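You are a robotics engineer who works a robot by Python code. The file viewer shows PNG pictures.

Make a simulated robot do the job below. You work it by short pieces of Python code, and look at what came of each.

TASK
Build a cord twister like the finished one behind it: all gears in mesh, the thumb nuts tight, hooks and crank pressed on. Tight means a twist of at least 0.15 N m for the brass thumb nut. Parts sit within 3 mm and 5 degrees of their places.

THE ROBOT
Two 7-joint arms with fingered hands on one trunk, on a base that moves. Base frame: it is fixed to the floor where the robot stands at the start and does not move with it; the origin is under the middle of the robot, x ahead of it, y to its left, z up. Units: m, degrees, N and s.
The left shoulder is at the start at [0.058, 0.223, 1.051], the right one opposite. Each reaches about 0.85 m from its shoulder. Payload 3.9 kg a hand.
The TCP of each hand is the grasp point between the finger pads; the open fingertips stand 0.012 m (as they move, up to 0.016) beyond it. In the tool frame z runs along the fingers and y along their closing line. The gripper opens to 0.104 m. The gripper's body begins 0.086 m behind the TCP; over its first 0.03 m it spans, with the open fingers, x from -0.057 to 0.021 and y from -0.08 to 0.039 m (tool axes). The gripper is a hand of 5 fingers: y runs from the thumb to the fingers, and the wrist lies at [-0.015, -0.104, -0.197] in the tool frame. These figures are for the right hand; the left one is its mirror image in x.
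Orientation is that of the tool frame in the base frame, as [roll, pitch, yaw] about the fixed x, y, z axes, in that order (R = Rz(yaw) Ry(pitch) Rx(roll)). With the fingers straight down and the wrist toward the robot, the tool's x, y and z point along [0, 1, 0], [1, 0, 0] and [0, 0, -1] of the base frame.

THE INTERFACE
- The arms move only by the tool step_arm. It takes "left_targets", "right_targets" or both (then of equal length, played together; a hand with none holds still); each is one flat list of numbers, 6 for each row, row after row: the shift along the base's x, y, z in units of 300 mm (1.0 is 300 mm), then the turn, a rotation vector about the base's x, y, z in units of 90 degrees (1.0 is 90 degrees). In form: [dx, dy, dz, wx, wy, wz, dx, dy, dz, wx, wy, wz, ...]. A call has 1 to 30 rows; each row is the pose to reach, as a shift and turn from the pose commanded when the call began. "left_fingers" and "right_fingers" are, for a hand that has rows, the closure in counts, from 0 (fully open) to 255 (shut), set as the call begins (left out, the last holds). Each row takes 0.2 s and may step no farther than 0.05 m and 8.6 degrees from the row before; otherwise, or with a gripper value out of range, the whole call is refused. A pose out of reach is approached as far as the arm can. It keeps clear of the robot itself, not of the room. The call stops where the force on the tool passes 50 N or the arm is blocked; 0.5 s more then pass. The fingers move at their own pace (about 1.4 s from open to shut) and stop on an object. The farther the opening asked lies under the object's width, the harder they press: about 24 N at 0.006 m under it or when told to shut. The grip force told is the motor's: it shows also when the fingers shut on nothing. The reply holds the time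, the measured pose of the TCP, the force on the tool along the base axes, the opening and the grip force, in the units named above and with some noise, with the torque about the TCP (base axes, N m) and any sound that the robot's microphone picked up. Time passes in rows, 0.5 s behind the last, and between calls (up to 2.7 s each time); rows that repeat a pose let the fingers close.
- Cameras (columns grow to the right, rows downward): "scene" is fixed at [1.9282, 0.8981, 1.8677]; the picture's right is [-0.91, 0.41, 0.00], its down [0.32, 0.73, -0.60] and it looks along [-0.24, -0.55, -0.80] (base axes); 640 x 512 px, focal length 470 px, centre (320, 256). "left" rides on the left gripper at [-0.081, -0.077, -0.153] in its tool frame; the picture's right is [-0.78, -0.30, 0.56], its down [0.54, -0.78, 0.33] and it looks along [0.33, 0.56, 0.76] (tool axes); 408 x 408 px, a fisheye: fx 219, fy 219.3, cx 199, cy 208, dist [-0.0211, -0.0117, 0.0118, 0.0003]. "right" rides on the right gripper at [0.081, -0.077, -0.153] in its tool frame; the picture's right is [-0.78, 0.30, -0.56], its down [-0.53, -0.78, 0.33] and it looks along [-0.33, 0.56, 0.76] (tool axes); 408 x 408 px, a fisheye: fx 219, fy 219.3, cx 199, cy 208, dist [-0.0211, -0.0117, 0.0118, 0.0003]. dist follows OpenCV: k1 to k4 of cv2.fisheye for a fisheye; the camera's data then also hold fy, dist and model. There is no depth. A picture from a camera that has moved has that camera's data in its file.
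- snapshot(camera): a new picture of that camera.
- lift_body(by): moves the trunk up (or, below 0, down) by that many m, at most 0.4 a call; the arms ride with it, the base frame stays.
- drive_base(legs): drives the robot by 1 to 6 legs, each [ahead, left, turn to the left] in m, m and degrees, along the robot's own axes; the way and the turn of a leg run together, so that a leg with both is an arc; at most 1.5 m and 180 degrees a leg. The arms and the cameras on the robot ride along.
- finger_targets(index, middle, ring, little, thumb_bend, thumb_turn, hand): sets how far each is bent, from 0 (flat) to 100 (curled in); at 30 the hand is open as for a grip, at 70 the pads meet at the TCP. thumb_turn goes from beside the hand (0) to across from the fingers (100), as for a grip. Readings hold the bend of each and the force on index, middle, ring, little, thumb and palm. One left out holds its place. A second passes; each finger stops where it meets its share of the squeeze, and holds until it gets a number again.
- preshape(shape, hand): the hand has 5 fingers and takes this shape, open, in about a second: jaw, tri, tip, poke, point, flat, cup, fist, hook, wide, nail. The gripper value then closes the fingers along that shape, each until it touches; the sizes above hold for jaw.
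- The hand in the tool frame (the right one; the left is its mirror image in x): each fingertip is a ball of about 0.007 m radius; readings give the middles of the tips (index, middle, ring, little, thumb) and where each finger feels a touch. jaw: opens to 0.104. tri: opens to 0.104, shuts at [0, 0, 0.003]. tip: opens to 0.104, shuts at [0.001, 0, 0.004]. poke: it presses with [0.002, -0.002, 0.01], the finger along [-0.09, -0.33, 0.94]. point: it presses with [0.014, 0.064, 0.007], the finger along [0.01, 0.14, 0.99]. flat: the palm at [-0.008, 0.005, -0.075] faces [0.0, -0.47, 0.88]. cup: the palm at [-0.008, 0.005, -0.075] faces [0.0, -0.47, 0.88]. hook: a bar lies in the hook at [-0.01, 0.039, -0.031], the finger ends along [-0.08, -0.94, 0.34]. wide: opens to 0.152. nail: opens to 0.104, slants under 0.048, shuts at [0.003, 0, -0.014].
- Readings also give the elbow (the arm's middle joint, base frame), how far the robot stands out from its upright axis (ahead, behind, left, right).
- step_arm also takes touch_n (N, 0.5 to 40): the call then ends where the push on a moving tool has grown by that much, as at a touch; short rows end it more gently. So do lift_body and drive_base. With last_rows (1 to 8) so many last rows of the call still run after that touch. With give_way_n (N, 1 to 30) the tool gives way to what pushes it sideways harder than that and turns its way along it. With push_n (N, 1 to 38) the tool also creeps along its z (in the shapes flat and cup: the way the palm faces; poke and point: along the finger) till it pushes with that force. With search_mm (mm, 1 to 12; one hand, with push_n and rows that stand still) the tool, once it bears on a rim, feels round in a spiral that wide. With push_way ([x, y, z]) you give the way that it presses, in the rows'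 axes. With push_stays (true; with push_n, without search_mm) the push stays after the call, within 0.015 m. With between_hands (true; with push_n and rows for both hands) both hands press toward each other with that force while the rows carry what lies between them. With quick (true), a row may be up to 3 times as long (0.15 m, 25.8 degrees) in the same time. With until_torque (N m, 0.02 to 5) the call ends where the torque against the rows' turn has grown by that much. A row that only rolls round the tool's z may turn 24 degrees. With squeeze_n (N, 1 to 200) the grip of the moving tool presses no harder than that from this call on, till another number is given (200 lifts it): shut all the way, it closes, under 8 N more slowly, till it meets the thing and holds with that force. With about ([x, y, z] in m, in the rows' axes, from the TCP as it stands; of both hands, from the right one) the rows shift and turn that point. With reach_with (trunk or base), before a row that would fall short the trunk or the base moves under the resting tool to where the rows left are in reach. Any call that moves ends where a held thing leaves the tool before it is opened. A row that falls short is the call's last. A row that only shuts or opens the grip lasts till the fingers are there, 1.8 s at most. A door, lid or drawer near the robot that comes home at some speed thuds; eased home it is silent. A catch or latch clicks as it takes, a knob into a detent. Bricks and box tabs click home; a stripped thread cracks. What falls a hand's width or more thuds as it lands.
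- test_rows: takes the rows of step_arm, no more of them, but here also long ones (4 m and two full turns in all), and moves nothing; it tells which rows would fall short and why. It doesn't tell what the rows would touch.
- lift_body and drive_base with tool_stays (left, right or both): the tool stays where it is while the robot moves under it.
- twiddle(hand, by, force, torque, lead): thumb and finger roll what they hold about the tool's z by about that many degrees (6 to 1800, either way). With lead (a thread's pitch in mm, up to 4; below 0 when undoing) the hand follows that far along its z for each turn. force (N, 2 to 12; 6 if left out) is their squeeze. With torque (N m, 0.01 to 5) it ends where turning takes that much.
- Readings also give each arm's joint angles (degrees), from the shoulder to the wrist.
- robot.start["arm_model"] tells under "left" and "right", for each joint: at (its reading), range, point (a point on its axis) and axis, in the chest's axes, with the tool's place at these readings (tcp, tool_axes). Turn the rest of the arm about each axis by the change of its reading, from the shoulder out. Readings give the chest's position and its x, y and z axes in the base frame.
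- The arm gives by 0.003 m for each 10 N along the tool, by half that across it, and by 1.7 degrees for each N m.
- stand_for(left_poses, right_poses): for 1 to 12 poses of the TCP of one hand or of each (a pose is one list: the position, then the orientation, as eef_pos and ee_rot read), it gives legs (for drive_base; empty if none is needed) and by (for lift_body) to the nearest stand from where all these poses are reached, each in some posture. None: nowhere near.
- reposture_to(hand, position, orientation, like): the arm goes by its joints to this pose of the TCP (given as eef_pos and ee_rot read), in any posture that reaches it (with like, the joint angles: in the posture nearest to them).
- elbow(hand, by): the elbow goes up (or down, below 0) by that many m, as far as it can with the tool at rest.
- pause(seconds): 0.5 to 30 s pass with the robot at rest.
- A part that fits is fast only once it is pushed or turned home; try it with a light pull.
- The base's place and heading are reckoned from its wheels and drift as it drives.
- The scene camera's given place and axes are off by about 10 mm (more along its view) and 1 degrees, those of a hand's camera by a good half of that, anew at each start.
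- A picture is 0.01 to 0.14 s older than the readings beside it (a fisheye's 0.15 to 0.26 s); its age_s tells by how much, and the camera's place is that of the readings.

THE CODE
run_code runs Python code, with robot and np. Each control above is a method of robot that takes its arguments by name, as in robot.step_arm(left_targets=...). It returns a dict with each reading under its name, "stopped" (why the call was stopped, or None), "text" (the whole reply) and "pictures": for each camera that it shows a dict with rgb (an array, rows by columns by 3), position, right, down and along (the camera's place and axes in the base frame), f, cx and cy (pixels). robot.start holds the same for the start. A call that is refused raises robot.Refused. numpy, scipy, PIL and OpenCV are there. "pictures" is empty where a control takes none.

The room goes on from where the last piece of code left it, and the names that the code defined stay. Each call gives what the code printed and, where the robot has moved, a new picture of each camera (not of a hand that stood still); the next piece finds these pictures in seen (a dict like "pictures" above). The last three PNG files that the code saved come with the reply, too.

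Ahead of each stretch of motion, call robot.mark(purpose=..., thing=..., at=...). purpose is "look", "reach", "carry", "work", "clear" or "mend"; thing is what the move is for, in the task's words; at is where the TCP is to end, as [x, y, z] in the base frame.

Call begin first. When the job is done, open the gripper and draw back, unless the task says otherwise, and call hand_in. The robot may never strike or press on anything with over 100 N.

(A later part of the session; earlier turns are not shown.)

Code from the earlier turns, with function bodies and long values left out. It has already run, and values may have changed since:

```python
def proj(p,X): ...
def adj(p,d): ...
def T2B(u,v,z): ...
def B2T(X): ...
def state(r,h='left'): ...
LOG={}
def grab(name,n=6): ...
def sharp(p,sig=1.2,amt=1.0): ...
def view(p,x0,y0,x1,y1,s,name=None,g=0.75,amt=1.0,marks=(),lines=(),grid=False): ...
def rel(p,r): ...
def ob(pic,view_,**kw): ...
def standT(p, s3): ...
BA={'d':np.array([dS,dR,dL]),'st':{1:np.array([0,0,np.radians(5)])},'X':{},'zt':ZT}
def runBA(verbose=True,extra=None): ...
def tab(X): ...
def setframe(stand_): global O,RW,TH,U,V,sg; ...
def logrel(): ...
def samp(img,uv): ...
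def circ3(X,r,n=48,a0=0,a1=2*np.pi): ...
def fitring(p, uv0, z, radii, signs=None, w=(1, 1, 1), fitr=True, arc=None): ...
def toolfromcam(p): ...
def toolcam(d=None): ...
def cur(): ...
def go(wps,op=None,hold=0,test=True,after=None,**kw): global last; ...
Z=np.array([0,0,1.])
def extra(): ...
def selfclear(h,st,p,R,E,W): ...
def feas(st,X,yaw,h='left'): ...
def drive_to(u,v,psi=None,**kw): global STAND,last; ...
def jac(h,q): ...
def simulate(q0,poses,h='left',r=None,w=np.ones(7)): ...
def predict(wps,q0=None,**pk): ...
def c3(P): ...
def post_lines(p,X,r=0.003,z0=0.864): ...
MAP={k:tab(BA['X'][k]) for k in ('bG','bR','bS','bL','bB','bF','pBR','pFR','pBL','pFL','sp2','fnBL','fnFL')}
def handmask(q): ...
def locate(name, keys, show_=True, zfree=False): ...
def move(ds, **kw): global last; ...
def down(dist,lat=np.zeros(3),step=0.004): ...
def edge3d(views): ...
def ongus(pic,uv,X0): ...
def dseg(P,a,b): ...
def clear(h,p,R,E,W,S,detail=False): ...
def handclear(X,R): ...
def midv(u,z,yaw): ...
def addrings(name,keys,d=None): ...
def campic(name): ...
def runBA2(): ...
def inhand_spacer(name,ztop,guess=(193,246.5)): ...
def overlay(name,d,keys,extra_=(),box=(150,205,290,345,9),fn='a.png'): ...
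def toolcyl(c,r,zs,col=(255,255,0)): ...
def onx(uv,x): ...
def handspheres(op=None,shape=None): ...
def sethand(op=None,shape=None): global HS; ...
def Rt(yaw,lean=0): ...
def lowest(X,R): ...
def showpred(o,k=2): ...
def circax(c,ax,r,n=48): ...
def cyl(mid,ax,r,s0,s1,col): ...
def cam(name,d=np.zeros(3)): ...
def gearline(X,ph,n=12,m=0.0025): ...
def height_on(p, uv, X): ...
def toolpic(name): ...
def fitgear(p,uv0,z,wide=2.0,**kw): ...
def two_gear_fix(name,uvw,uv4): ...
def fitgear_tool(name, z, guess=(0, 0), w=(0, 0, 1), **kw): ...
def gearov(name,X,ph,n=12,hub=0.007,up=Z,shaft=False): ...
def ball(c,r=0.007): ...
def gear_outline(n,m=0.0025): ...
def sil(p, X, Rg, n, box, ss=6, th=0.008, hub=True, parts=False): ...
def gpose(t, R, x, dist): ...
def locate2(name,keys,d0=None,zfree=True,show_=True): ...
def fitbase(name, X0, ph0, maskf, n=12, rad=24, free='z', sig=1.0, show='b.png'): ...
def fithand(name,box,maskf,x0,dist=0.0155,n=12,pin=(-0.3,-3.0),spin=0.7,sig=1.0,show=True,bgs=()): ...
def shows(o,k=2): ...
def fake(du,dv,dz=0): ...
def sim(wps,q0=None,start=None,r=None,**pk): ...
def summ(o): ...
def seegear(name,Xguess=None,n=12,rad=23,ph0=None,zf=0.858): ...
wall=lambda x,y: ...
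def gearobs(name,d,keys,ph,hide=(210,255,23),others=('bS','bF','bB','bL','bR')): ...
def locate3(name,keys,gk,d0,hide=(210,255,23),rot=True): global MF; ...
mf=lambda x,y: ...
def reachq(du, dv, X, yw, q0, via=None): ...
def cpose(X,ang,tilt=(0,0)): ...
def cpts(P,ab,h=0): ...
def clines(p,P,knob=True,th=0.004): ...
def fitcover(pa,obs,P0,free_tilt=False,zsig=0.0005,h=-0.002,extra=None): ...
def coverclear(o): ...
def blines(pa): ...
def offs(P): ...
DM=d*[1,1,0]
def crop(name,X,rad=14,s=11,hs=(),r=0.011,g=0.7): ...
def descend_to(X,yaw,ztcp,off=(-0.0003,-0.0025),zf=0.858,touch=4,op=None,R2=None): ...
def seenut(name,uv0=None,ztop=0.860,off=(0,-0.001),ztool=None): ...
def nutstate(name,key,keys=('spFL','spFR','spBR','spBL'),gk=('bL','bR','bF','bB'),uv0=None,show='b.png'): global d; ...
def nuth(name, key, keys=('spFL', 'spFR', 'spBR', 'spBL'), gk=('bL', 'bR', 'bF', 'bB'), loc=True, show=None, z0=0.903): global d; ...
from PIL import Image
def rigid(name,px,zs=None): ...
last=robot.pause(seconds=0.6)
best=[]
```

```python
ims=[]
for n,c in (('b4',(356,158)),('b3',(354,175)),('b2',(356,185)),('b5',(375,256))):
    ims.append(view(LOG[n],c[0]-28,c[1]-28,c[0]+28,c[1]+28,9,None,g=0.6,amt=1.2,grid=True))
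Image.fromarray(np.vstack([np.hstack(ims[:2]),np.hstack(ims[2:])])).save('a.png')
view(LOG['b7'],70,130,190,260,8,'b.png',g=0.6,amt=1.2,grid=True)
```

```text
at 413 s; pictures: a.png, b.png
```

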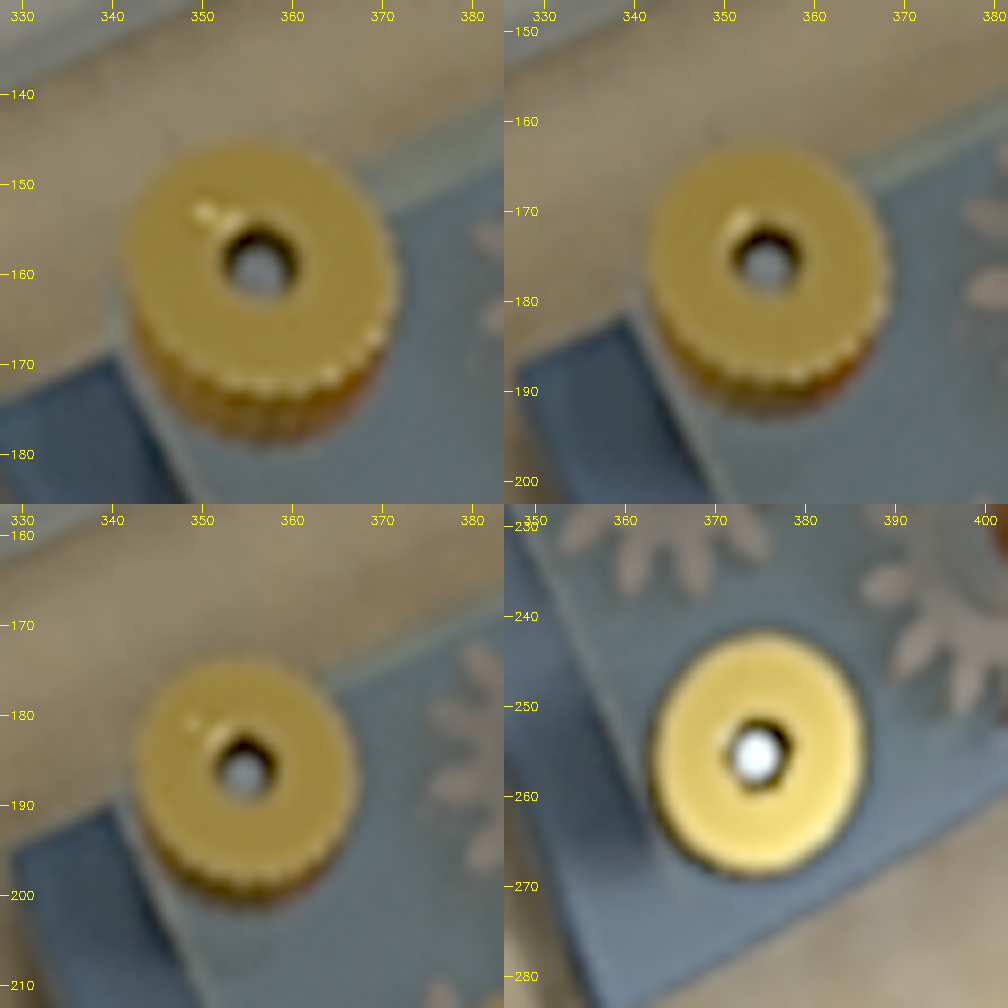

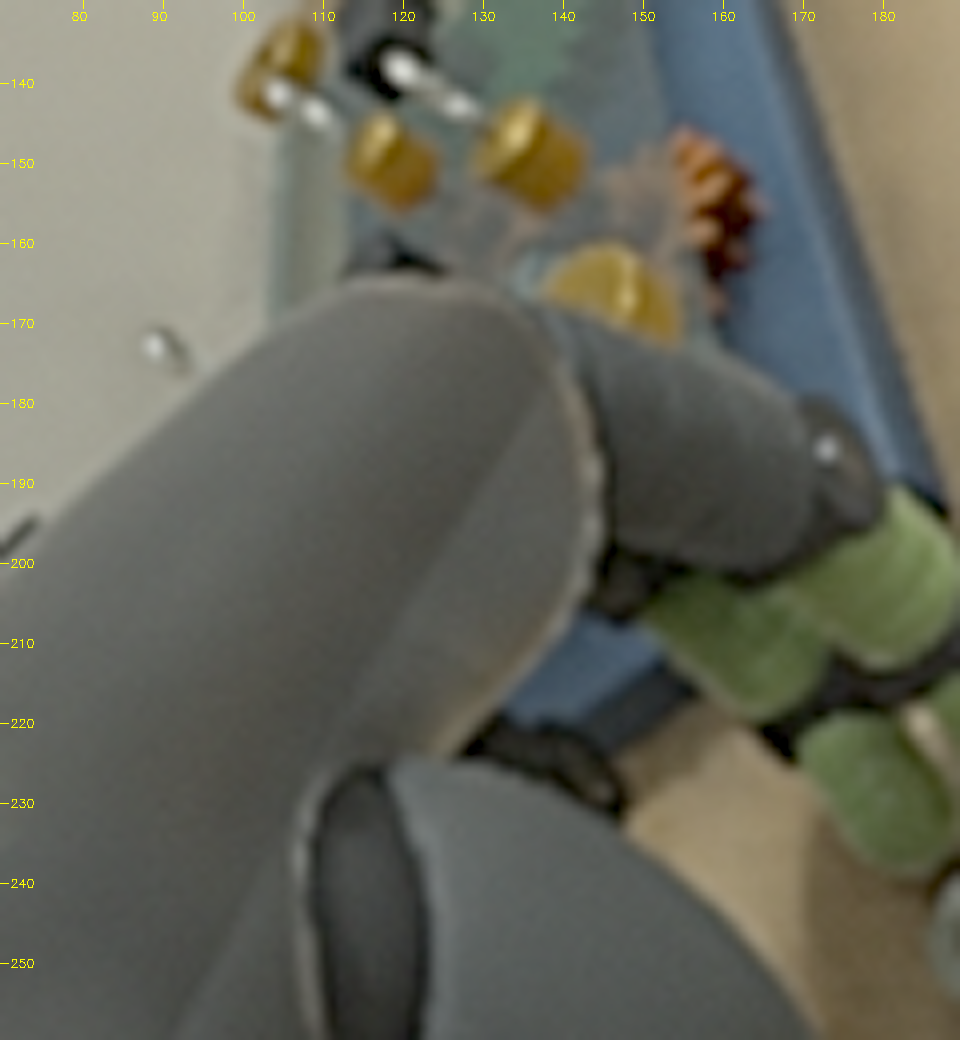

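```python
t,R=cur(); d=np.array(DM)
lat=R@np.array([-0.0006,-0.0013,0]); w=np.array([0,0,-20.])
robot.mark(purpose='work',thing='brass thumb nut',at=[float(x) for x in t+lat-Z*0.002])
move([np.r_[lat*a,w*a] for a in (0.35,0.7,1,1)],op=0.028)
q=grab('t3',10); print(nuth('t3','BL',show='a.png')); print(last['left_fingertips'])
```

```text
t 414.6 stopped None | tcp [0.9369 0.5007 0.9029] yaw -10.0 tilt 0.40 elbow [1.234 0.277 1.192] q [65.5, 52.4, -85.6, 84.1, 39.2, -58.0, 74.7] clear sign 22 wall 14 chest z 1.2797
   F(u,v,z) [ 0.4 -0.8  0.5] M [0.0, -0.04, 0.02] open 0.0293 grip 0.0 ff [0.0, 0.0, 0.0, 0.0, 0.1, 0.1] bend [59.0, 93.0, 95.0, 96.0, 59.0, 100.0]
    ["left joints allow a turn about the tool's z of: [40.0, -100.0]"]
   cam tcp [0.9369 0.5008 0.9028] dz read -1.4
fit xy [0.64 1.28 4.28] cost 27.8
fit xy [  0.55   0.62 -24.75] cost 35.5
fit xy [  0.99   0.79 -26.71] cost 58.8
fit xy [0.47 1.05 2.44] cost 73.2
map shift [-8.18  1.22  0.23] rot -0.59 {'bL': [-0.21, 0.2], 'bR': [0.05, -0.03], 'bF': [0.01, 0.08], 'bB': [0.03, -0.13], 'spFL': [0.82, -0.1], 'spFR': [-0.07, 0.74], 'spBR': [-0.12, -1.45]}
nut top z 0.9017 lateral -0.3 tool [-0.3 -0.3  0.9] score 0.172
(np.float64(0.9016753992922241), array([-0.0003, -0.0003,  0.0009]))
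[[-0.0004, 0.0207, 0.0041], [0.0092, -0.0039, -0.0468], [0.0254, -0.0057, -0.0554], [0.0355, -0.0081, -0.0621], [0.0, -0.0214, 0.003]]
at 415 s; pictures: scene, left, a.png
```

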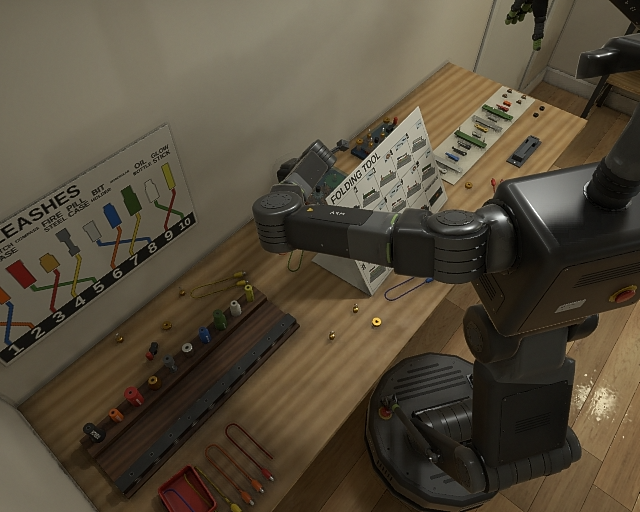

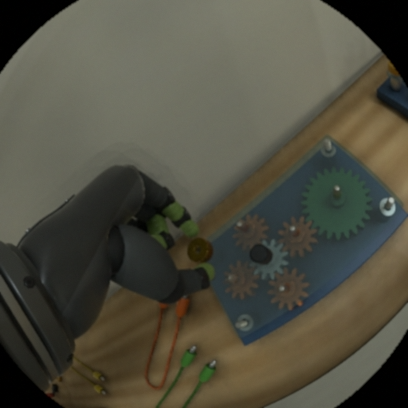

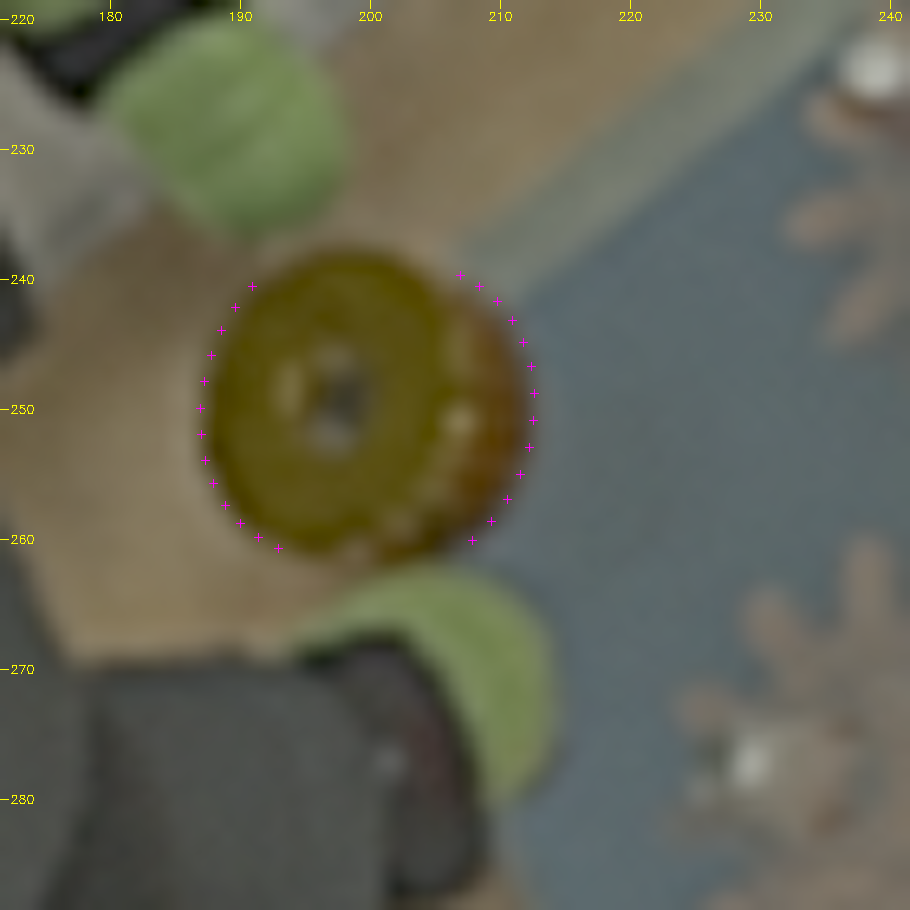

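```python
last=robot.twiddle(hand='left',by=1080,force=6,lead=0.7); state(last); print(last['left_fingertips'])
q=grab('t4',10); d=np.array(DM); print(nuth('t4','BL',show='a.png'))
```

```text
t 437.8 stopped it turns too hard, or the strokes slip, at about 0.13 N m | tcp [0.9368 0.5019 0.9026] yaw -10.0 tilt 0.40 elbow [1.233 0.278 1.193] q [65.5, 52.3, -85.6, 84.0, 39.2, -58.1, 74.7] clear sign 23 wall 13 chest z 1.2791
   F(u,v,z) [1.8 0.2 0. ] M [-0.01, -0.05, -0.05] open 0.0225 grip 0.1 ff [0.1, 0.1, 0.1, 0.1, 1.1, 0.0] bend [62.0, 95.0, 97.0, 98.0, 65.0, 100.0]
    ['fingers rolled: 353.0', 'strokes: 10', 'stopped: it turns too hard, or the strokes slip, at about 0.13 N m', 'left_mean force: [0.42, 0.03, 0.22]', 'left_touch: [-, -, -, -, [0.0059, -0.0226, 0.012]]']
[[-0.0075, 0.0172, 0.0031], [0.0079, -0.0035, -0.0504], [0.0239, -0.0069, -0.0578], [0.0367, -0.0073, -0.0638], [0.0076, -0.0188, 0.0028]]
fit xy [0.35 1.37 4.14] cost 25.8
fit xy [  0.4    0.65 -24.85] cost 39.4
fit xy [  0.73   0.92 -26.55] cost 46.7
fit xy [0.19 1.12 2.02] cost 70.7
map shift [-7.38 -0.12 -0.26] rot -0.40 {'bL': [-0.06, 0.27], 'bR': [0.02, -0.19], 'bF': [0.15, -0.03], 'bB': [0.02, 0.02], 'spFR': [-0.48, 0.33], 'spBR': [0.03, -1.19]}
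nut top z 0.9014 lateral -0.4 tool [-0.9 -0.3  0.3] score 0.178
(np.float64(0.9013510080339506), array([-0.0009, -0.0003,  0.0003]))
at 438 s; pictures: scene, left, a.png
```

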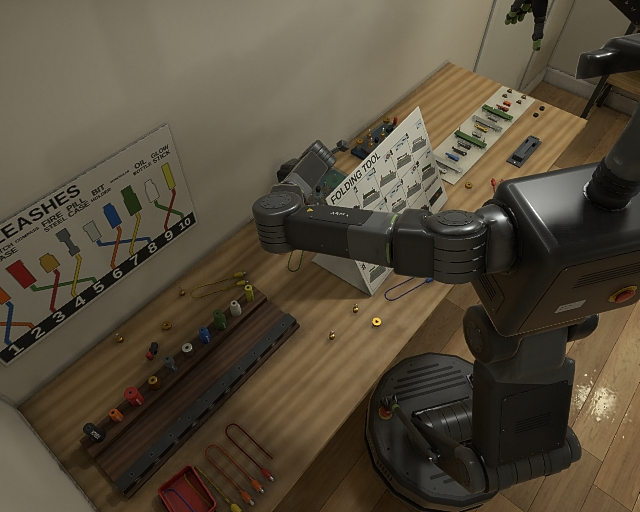

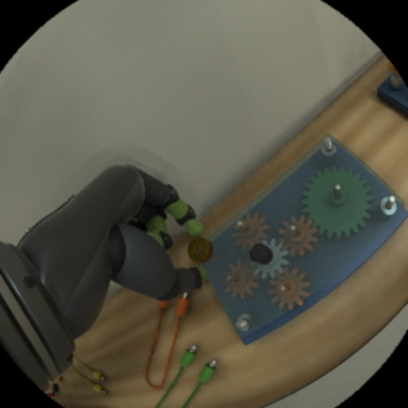

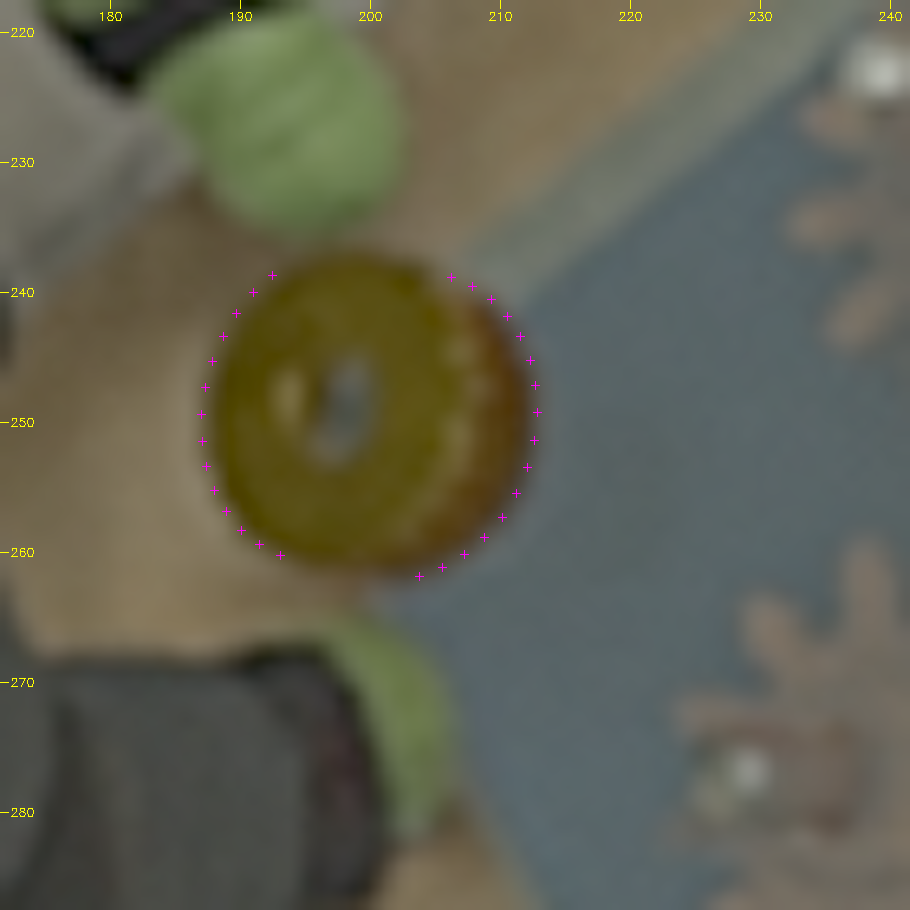

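```python
t,R=cur()
s_=R@np.array([-0.0005,0,0])+Z*0.0011
move([s_,s_])
last=robot.twiddle(hand='left',by=900,force=6,lead=0.2); state(last); print(last['left_fingertips'])
q=grab('t5',10); d=np.array(DM); print(nuth('t5','BL',show='a.png'))
```

```text
t 438.9 stopped None | tcp [0.9366 0.5003 0.9038] yaw -10.0 tilt 0.40 elbow [1.233 0.278 1.193] q [65.5, 52.3, -85.5, 84.2, 39.2, -58.3, 74.7] clear sign 23 wall 14 chest z 1.2791
   F(u,v,z) [-0.1 -0.5  0.5] M [0.01, 0.01, 0.0] open 0.0297 grip 0.0 ff [0.1, 0.0, 0.0, 0.0, 0.0, 0.0] bend [60.0, 93.0, 95.0, 96.0, 58.0, 100.0]
    ["left joints allow a turn about the tool's z of: [40.0, -100.0]"]
   cam tcp [0.9363 0.4998 0.9031] dz read 1.2
t 492.4 stopped None | tcp [0.9365 0.5006 0.9057] yaw -10.0 tilt 0.40 elbow [1.234 0.278 1.192] q [65.7, 52.4, -85.4, 84.4, 39.4, -58.6, 74.5] clear sign 23 wall 14 chest z 1.2793
   F(u,v,z) [-0.8 -0.3 -0.1] M [0.01, -0.01, 0.02] open 0.0276 grip 0.1 ff [0.1, 0.1, 0.1, 0.1, 0.0, 0.1] bend [61.0, 94.0, 96.0, 97.0, 58.0, 100.0]
    ['fingers rolled: 901.0', 'strokes: 26', 'left_mean force: [-0.06, -0.48, 0.16]']
[[-0.0007, 0.0192, 0.0048], [0.0081, -0.0036, -0.0483], [0.0251, -0.007, -0.0578], [0.036, -0.007, -0.0628], [-0.0012, -0.0207, 0.0019]]
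fit xy [0.65 1.3  4.1 ] cost 21.2
fit xy [  0.45   0.59 -24.95] cost 33.3
fit xy [  0.97   0.78 -26.43] cost 44.8
fit xy [0.33 0.86 3.22] cost 60.0
map shift [-6.57  1.41 -0.45] rot -0.46 {'bL': [0.16, 0.2], 'bR': [0.08, -0.04], 'bF': [0.28, -0.08], 'bB': [0.02, -0.12], 'spFL': [-0.28, 0.1], 'spFR': [-0.47, 0.48], 'spBR': [-0.08, -1.19]}
nut top z 0.9016 lateral -0.1 tool [1.2 0.1 4.4] score 0.171
(np.float64(0.9015635530073778), array([0.0012, 0.0001, 0.0044]))
at 492 s; pictures: scene, left, a.png
```

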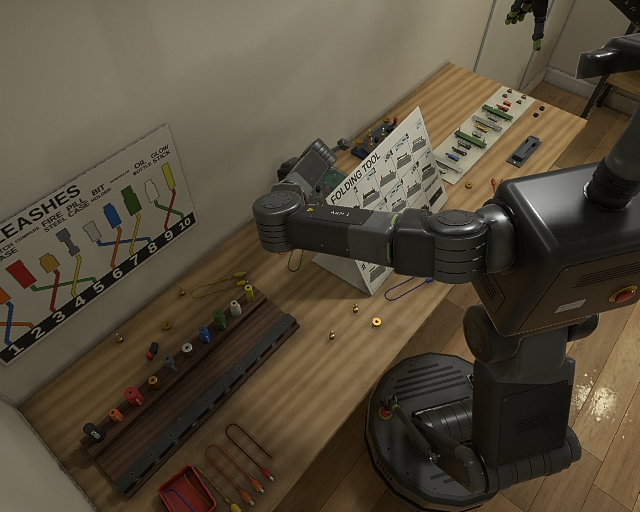

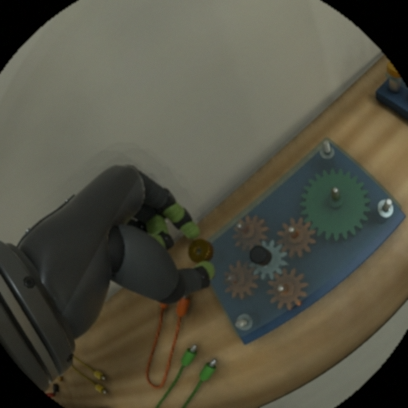

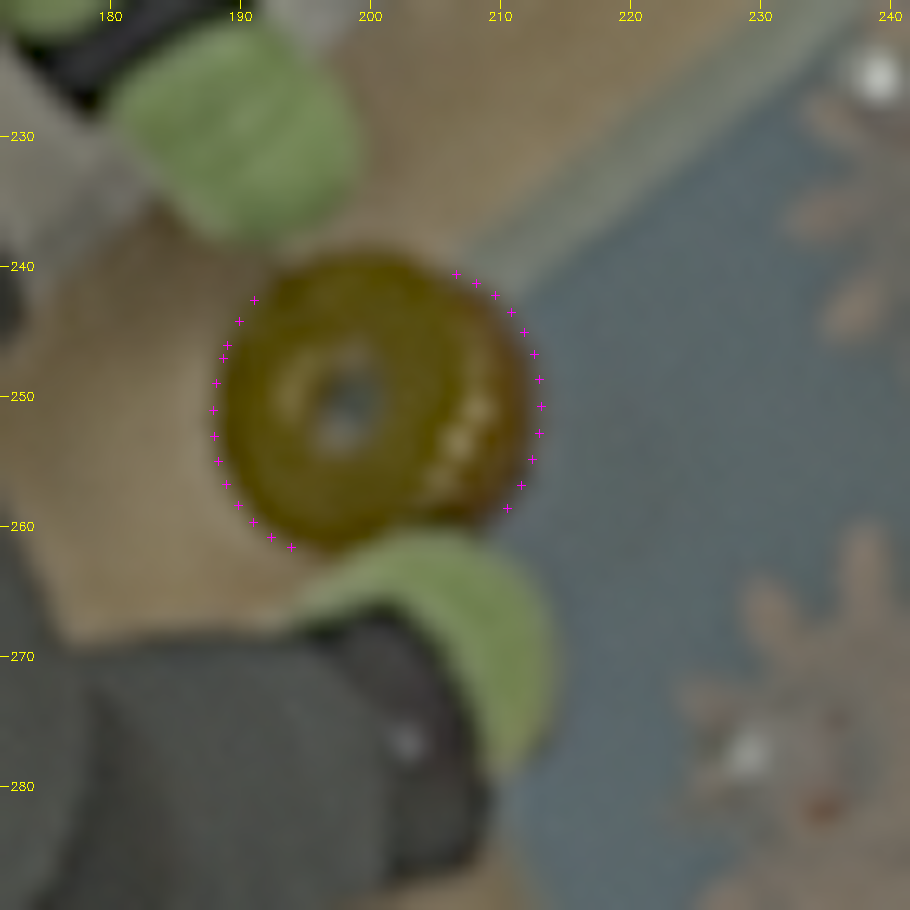

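```python
t,R=cur()
s_=R@np.array([0.0012,0,0])-Z*0.0034
move([s_*0.6,s_,s_,s_],op=0.030)
q=grab('t6',10); d=np.array(DM); print(nuth('t6','BL')); print(last['left_fingertips'])
```

```text
t 493.4 stopped None | tcp [0.9376 0.5    0.903 ] yaw -10.0 tilt 0.40 elbow [1.234 0.275 1.191] q [65.4, 52.5, -85.4, 84.3, 39.1, -58.2, 74.8] clear sign 21 wall 15 chest z 1.2793
   F(u,v,z) [-0.1  0.3  0.2] M [-0.01, 0.01, -0.01] open 0.0302 grip 0.1 ff [0.1, 0.0, 0.0, 0.1, 0.2, 0.0] bend [58.0, 93.0, 95.0, 96.0, 59.0, 100.0]
    ["left joints allow a turn about the tool's z of: [40.0, -100.0]", 'left_mean force: [-0.27, 0.14, 0.0]']
   cam tcp [0.9371 0.4997 0.9026] dz read -2.7
fit xy [0.86 1.67 4.02] cost 22.0
fit xy [  0.57   0.94 -24.94] cost 33.7
fit xy [  1.06   0.92 -26.5 ] cost 43.2
fit xy [0.61 1.34 2.84] cost 65.2
map shift [-7.91  1.47  0.18] rot -0.46 {'bL': [-0.0, 0.35], 'bR': [0.09, -0.03], 'bF': [0.07, -0.01], 'bB': [0.03, -0.14], 'spFR': [-0.26, 0.32], 'spBR': [-0.06, -1.31]}
nut top z 0.9016 lateral -0.7 tool [-0.1  1.2  0.9] score 0.177
(np.float64(0.9015724382402296), array([-0.0001,  0.0012,  0.0009]))
[[-0.0004, 0.0221, 0.004], [0.008, -0.0027, -0.0469], [0.0256, -0.0067, -0.056], [0.0364, -0.0083, -0.0621], [-0.0005, -0.0227, 0.0031]]
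at 493 s; pictures: scene, left
```

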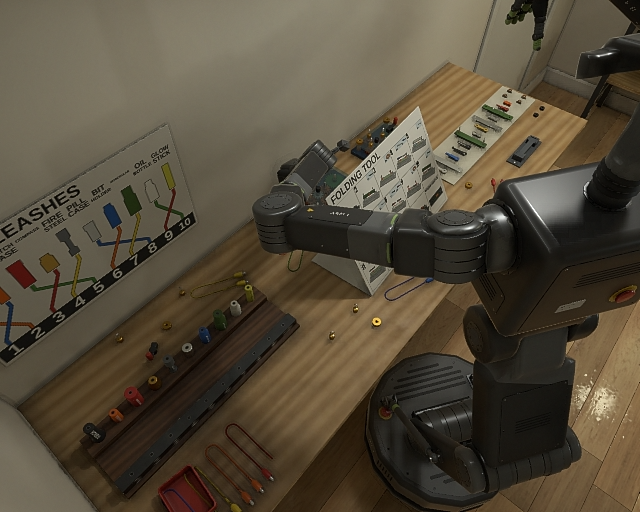

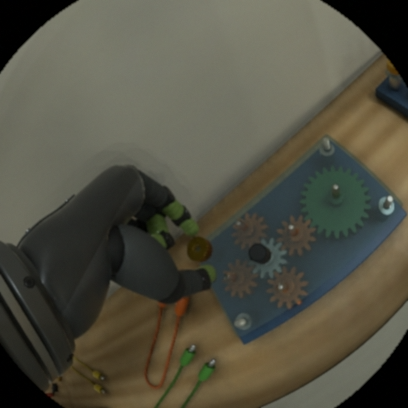

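```python
t,R=cur()
s_=R@np.array([0,0.0008,0])
move([s_,s_,s_,s_,s_],left_fingers=255,squeeze_n=15)
print(last['left_fingertips'])
q=grab('t7',10); view(q,165,215,245,295,11,'a.png',g=0.6,amt=1.5,grid=True)
```

```text
t 495.6 stopped None | tcp [0.9371 0.5003 0.9029] yaw -10.0 tilt 0.41 elbow [1.23  0.275 1.191] q [65.4, 52.3, -85.4, 83.9, 39.3, -58.0, 74.4] clear sign 21 wall 14 chest z 1.2793
   F(u,v,z) [-0.6 -1.4  0.8] M [0.04, -0.02, -0.01] open 0.0136 grip 15.3 ff [13.9, 0.0, 0.0, 0.0, 17.0, 0.1] bend [65.0, 100.0, 100.0, 100.0, 65.0, 100.0]
    ["left joints allow a turn about the tool's z of: [40.0, -100.0]", 'left_mean force: [-0.64, 1.63, 0.92]', 'left_touch: [[0.0003, 0.0081, 0.0041], -, -, -, [-0.0011, -0.0107, 0.0043]]']
   cam tcp [0.9383 0.5002 0.9025] dz read -0.1
[[-0.0004, 0.013, 0.0046], [0.0085, -0.0035, -0.0567], [0.0251, -0.0058, -0.0633], [0.0363, -0.0069, -0.0695], [0.0001, -0.0164, 0.0027]]
at 496 s; pictures: scene, left, a.png
```

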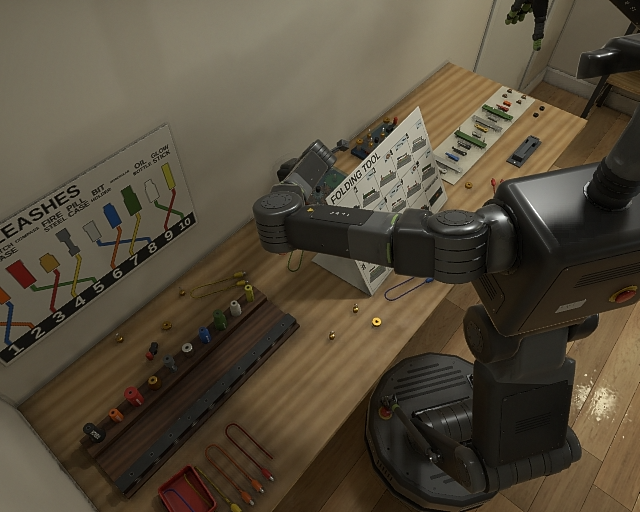

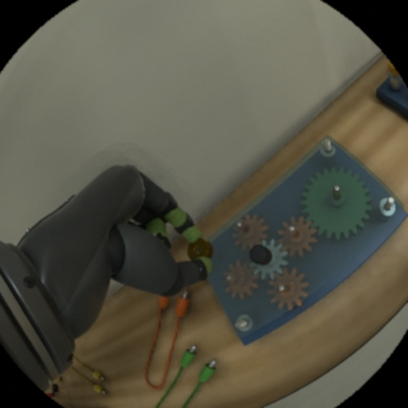

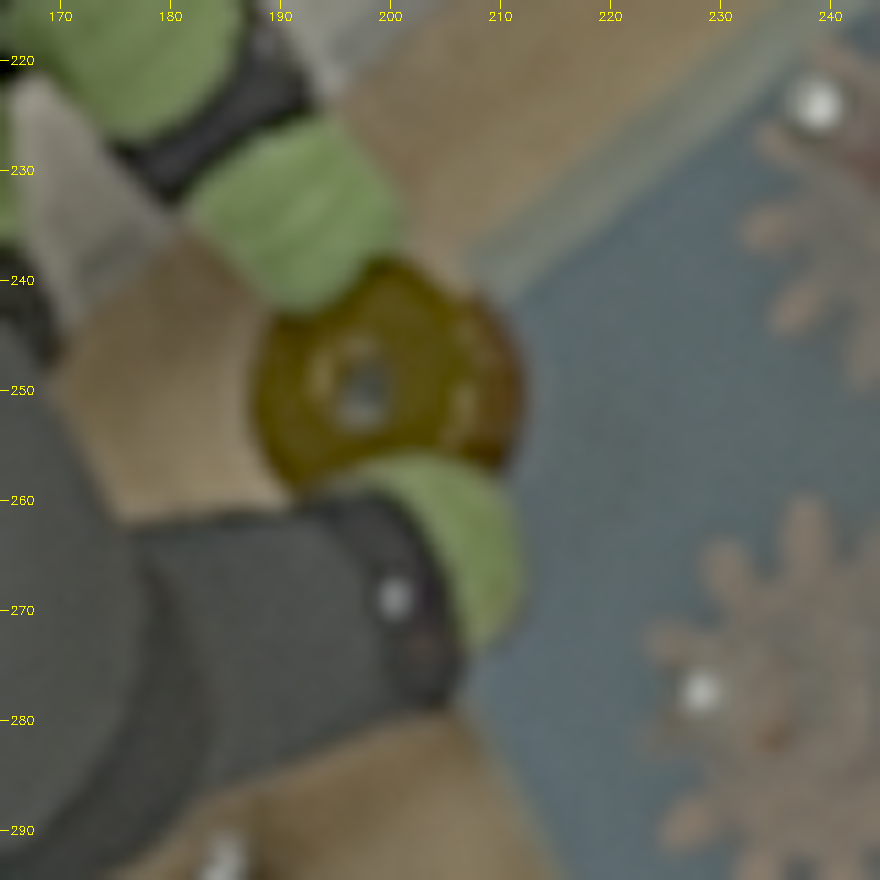

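```python
def wturn(deg,n,tq=0.22,hold=2,**kw):
    r=move([np.r_[0,0,0,0,0,-deg*min(i+1,n)/n] for i in range(n+hold)],until_torque=tq,**kw); print(r['left_fingertips'][0],r['left_fingertips'][4]); return r
wturn(30,12)
q=grab('t8',10); view(q,165,215,245,295,11,'a.png',g=0.6,amt=1.5,grid=True)
```

```text
t 499.6 stopped None | tcp [0.9373 0.5007 0.9029] yaw -39.6 tilt 0.20 elbow [1.253 0.269 1.207] q [68.2, 56.5, -89.8, 80.0, 60.0, -37.0, 34.2] clear sign 47 wall 2 chest z 1.2797
   F(u,v,z) [ 0.8 -2.3 -1.6] M [-0.02, -0.05, 0.13] open 0.0147 grip 14.8 ff [12.8, 0.0, 0.0, 0.1, 16.4, 0.0] bend [65.0, 100.0, 100.0, 100.0, 65.0, 100.0]
    ["left joints allow a turn about the tool's z of: [10.0, -130.0]", 'left_mean force: [0.03, 3.39, -0.01]', 'left_touch: [[-0.003, 0.0092, 0.0039], -, -, -, [-0.0009, -0.0106, 0.0026]]']
   cam tcp [0.9374 0.5017 0.9037] dz read 0.0
[-0.0029, 0.0128, 0.0038] [-0.0024, -0.0161, 0.0036]
at 500 s; pictures: scene, left, a.png
```

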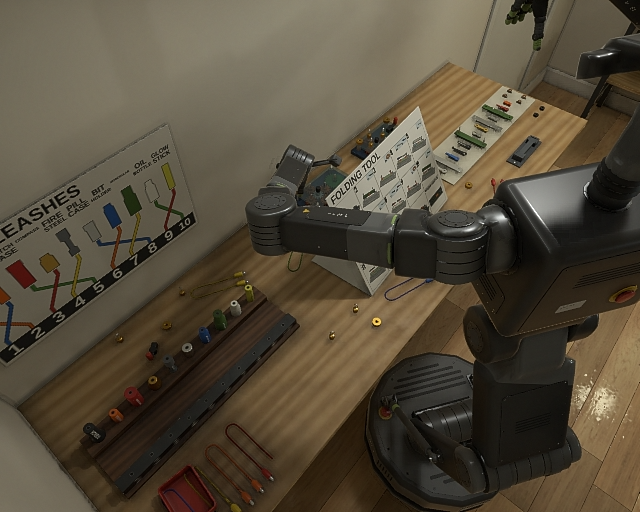

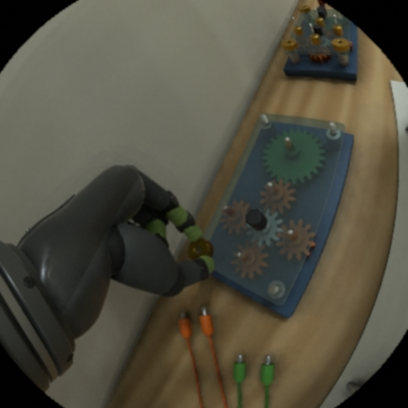

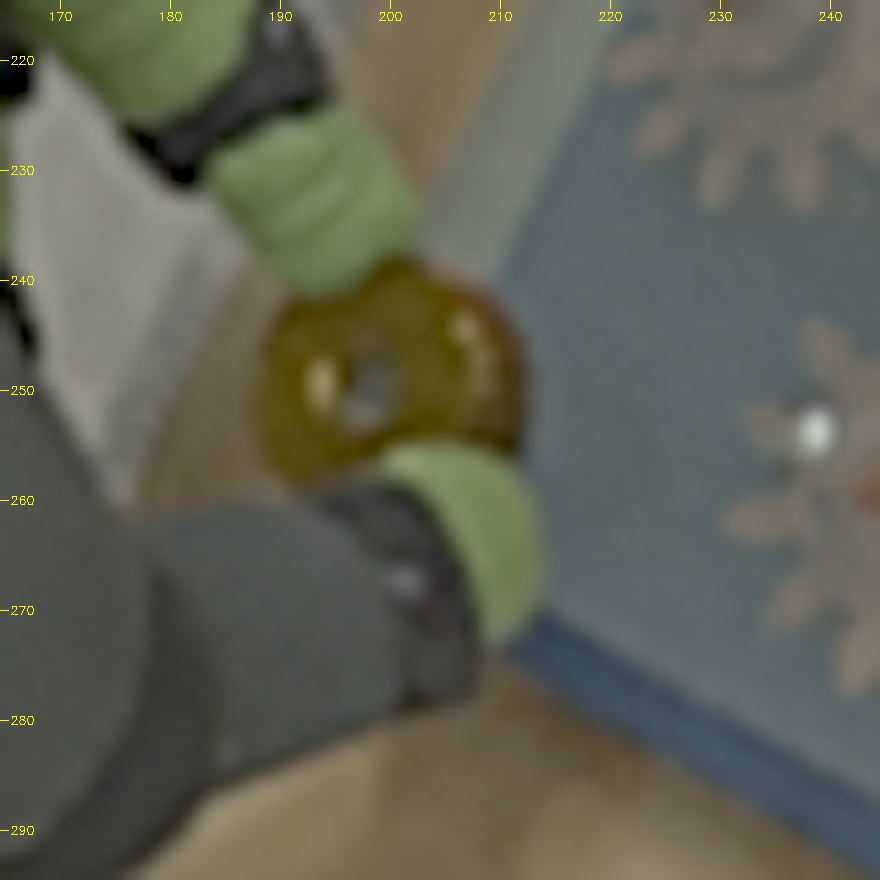

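```python
Ms=[]
move([np.zeros(6),np.r_[0,0,0,0,0,0],np.r_[0,0,0,0,0,15],np.r_[0,0,0,0,0,30],np.r_[0,0,0,0,0,42],np.r_[0,0,0,0,0,42]],op=0.028)
q=grab('t9',10); d=np.array(DM); print(nuth('t9','BL',show='a.png'))
```

```text
t 502.2 stopped None | tcp [0.9376 0.5024 0.904 ] yaw 2.0 tilt 0.20 elbow [1.217 0.278 1.189] q [66.4, 49.4, -86.0, 82.9, 37.5, -66.9, 85.9] clear sign 16 wall 11 chest z 1.2784
   F(u,v,z) [0.  0.8 0. ] M [0.03, 0.0, 0.0] open 0.0285 grip 0.0 ff [0.0, 0.0, 0.0, 0.0, 0.0, 0.0] bend [59.0, 93.0, 95.0, 96.0, 59.0, 100.0]
    ["left joints allow a turn about the tool's z of: [50.0, -90.0]"]
   cam tcp [0.9371 0.5013 0.9019] dz read 1.1
fit xy [-1.29  0.84  3.88] cost 15.7
fit xy [ -0.69   0.24 -24.47] cost 43.9
fit xy [ -0.56   0.63 -26.18] cost 31.8
fit xy [-0.99  0.33  2.21] cost 39.4
map shift [-8.57  1.6  -0.98] rot -0.40 {'bL': [-0.25, 0.26], 'bR': [-0.12, -0.01], 'bF': [0.0, -0.1], 'bB': [0.02, 0.02], 'spFL': [1.37, 0.01], 'spFR': [-0.24, 0.08], 'spBR': [0.42, -0.47]}
nut top z 0.9014 lateral -0.2 tool [-0.5 -0.7  1.6] score 0.155
(np.float64(0.9013516887492206), array([-0.0005, -0.0007,  0.0016]))
at 502 s; pictures: scene, left, a.png
```

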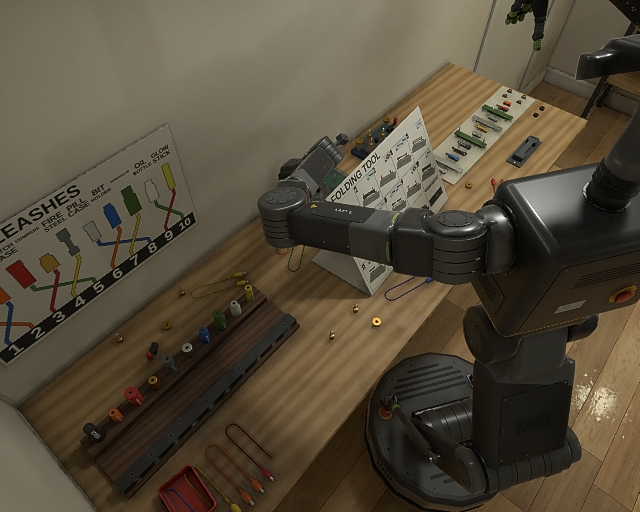

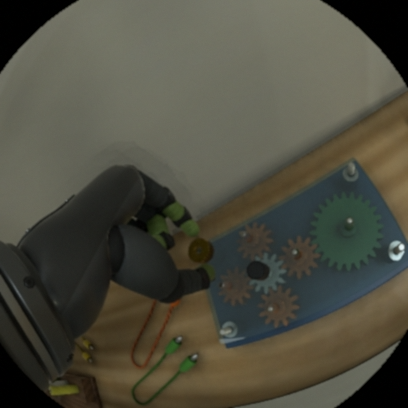

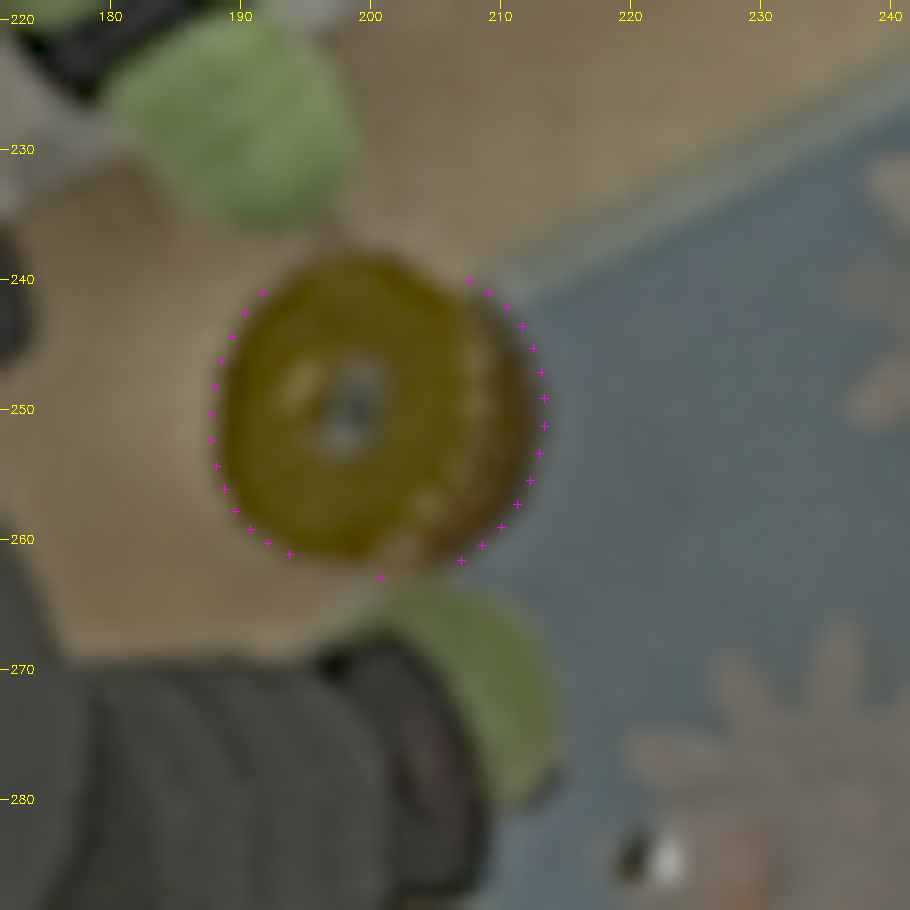

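```python
t,R=cur()
s_=R@np.array([-0.0003,0,0])-Z*0.0008
move([s_,s_,s_,s_,s_],left_fingers=255,squeeze_n=22)
print(last['left_fingertips'][0],last['left_fingertips'][4])
wturn(42,17)
q=grab('t10',10); view(q,165,215,245,295,11,'a.png',g=0.6,amt=1.5,grid=True)
```

```text
t 504.1 stopped None | tcp [0.9367 0.5012 0.9026] yaw 2.1 tilt 0.22 elbow [1.215 0.279 1.188] q [66.3, 49.3, -86.0, 82.8, 37.5, -66.9, 86.0] clear sign 14 wall 12 chest z 1.2784
   F(u,v,z) [ 1.9 -0.3  2.1] M [-0.01, -0.02, 0.04] open 0.0149 grip 21.6 ff [20.3, 0.0, 0.0, 0.0, 21.9, 0.0] bend [65.0, 99.0, 100.0, 100.0, 63.0, 100.0]
    ["left joints allow a turn about the tool's z of: [50.0, -80.0]", 'left_mean force: [0.75, 0.71, 1.41]', 'left_touch: [[-0.0016, 0.0104, 0.003], -, -, -, [0.0003, -0.0109, 0.0026]]']
   cam tcp [0.9374 0.5006 0.9024] dz read -1.4
[-0.0012, 0.0132, 0.0025] [-0.001, -0.0147, 0.0023]
t 508.4 stopped None | tcp [0.9284 0.4951 0.9053] yaw -40.2 tilt 0.82 elbow [1.249 0.275 1.207] q [68.6, 56.1, -90.3, 80.3, 60.3, -36.6, 34.5] clear sign 45 wall 7 chest z 1.2798
   F(u,v,z) [ -8.2 -11.    2.8] M [0.02, 0.06, 0.1] open 0.0019 grip 22.0 ff [0.1, 0.0, 0.1, 0.1, 0.0, 0.0] bend [74.0, 95.0, 97.0, 98.0, 68.0, 100.0]
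    ["left joints allow a turn about the tool's z of: [10.0, -130.0]", 'left_mean force: [-11.54, 7.96, 3.41]']
   cam tcp [0.9294 0.4953 0.9039] dz read 2.7
[-0.0028, -0.005, -0.0003] [0.0001, -0.0098, 0.0025]
at 508 s; pictures: scene, right, left, a.png
```

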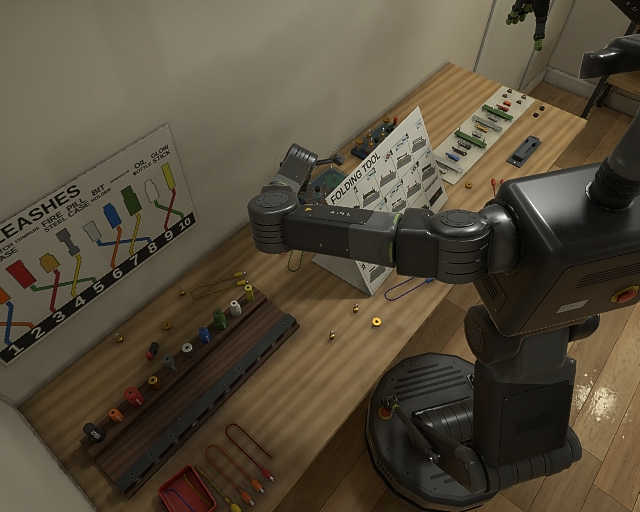

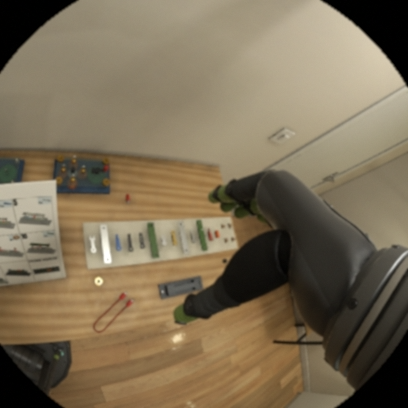

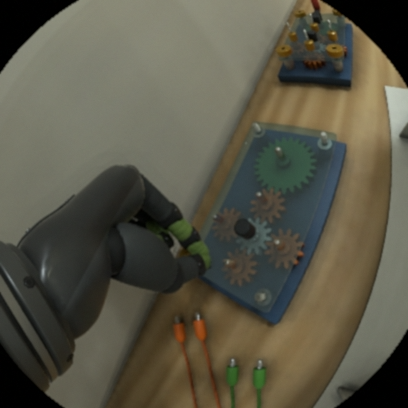

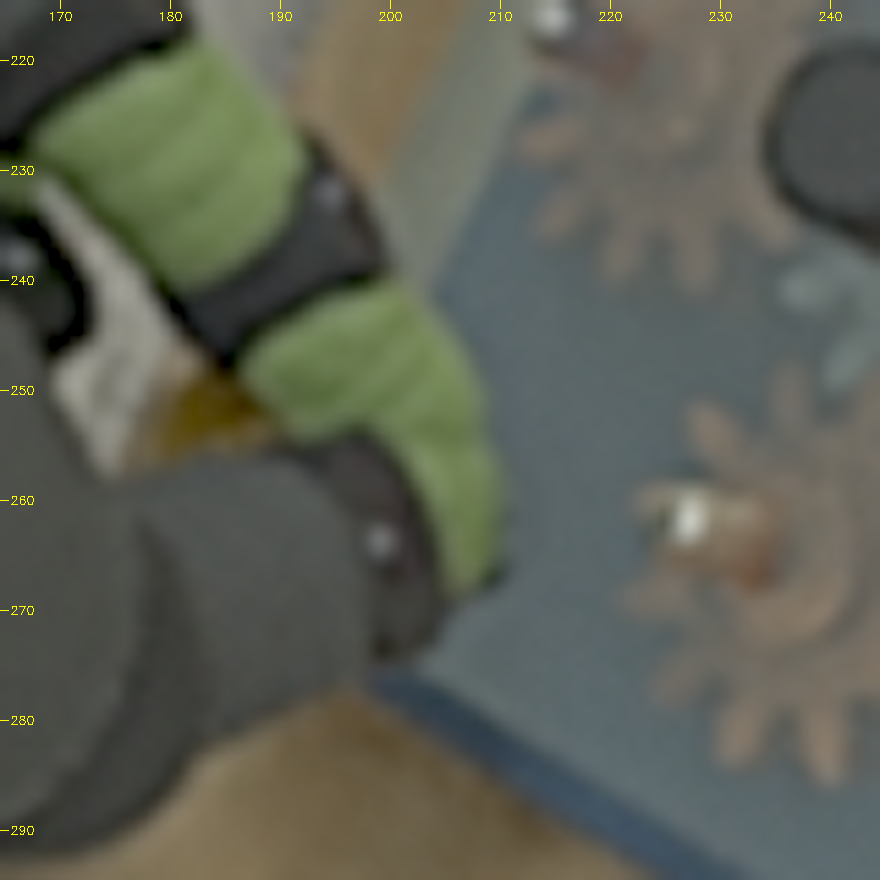

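```python
t,R=cur()
robot.mark(purpose='mend',thing='brass thumb nut',at=[float(x) for x in T2B(0.9372,0.5005,0.903)])
move([np.zeros(3)]*4,op=0.034)
q=grab('t11',10); d=np.array(DM); print(nuth('t11','BL',show='a.png')); print(last['left_fingertips'])
```

```text
t 512.1 stopped None | tcp [0.9269 0.4928 0.9093] yaw -39.8 tilt 0.36 elbow [1.252 0.273 1.208] q [68.6, 56.5, -89.7, 82.7, 57.4, -38.5, 37.3] clear sign 43 wall 10 chest z 1.279
   F(u,v,z) [-0.4  0.  -0.4] M [0.0, 0.03, 0.01] open 0.0343 grip 0.0 ff [0.0, 0.0, 0.0, 0.0, 0.1, 0.0] bend [56.0, 93.0, 95.0, 96.0, 57.0, 100.0]
    ["left joints allow a turn about the tool's z of: [10.0, -130.0]", 'left_mean force: [-0.08, 0.58, 0.12]']
   cam tcp [0.9274 0.4904 0.9077] dz read 4.0
fit xy [-0.49  2.21  3.59] cost 14.8
fit xy [ -0.66   1.09 -25.32] cost 30.5
fit xy [ -0.04   1.14 -26.04] cost 114.7
fit xy [-2.16 -0.67  6.8 ] cost 59.2
map shift [-7.98  2.65 -0.28] rot -0.79 {'bL': [0.48, 0.0], 'bR': [0.09, 0.19], 'bF': [-0.24, -0.27], 'bB': [-2.04, 0.49], 'spFR': [-0.08, -0.1], 'spBR': [0.34, -0.09]}
nut top z 0.9042 lateral 0.5 tool [15.1  2.3  3.8] score 0.179
(np.float64(0.9042030036503639), array([0.0151, 0.0023, 0.0038]))
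[[0.001, 0.0229, 0.0049], [0.0078, -0.0029, -0.0473], [0.0239, -0.0069, -0.0551], [0.0354, -0.0079, -0.0619], [-0.0002, -0.0248, 0.0028]]
at 512 s; pictures: scene, right, left, a.png
```

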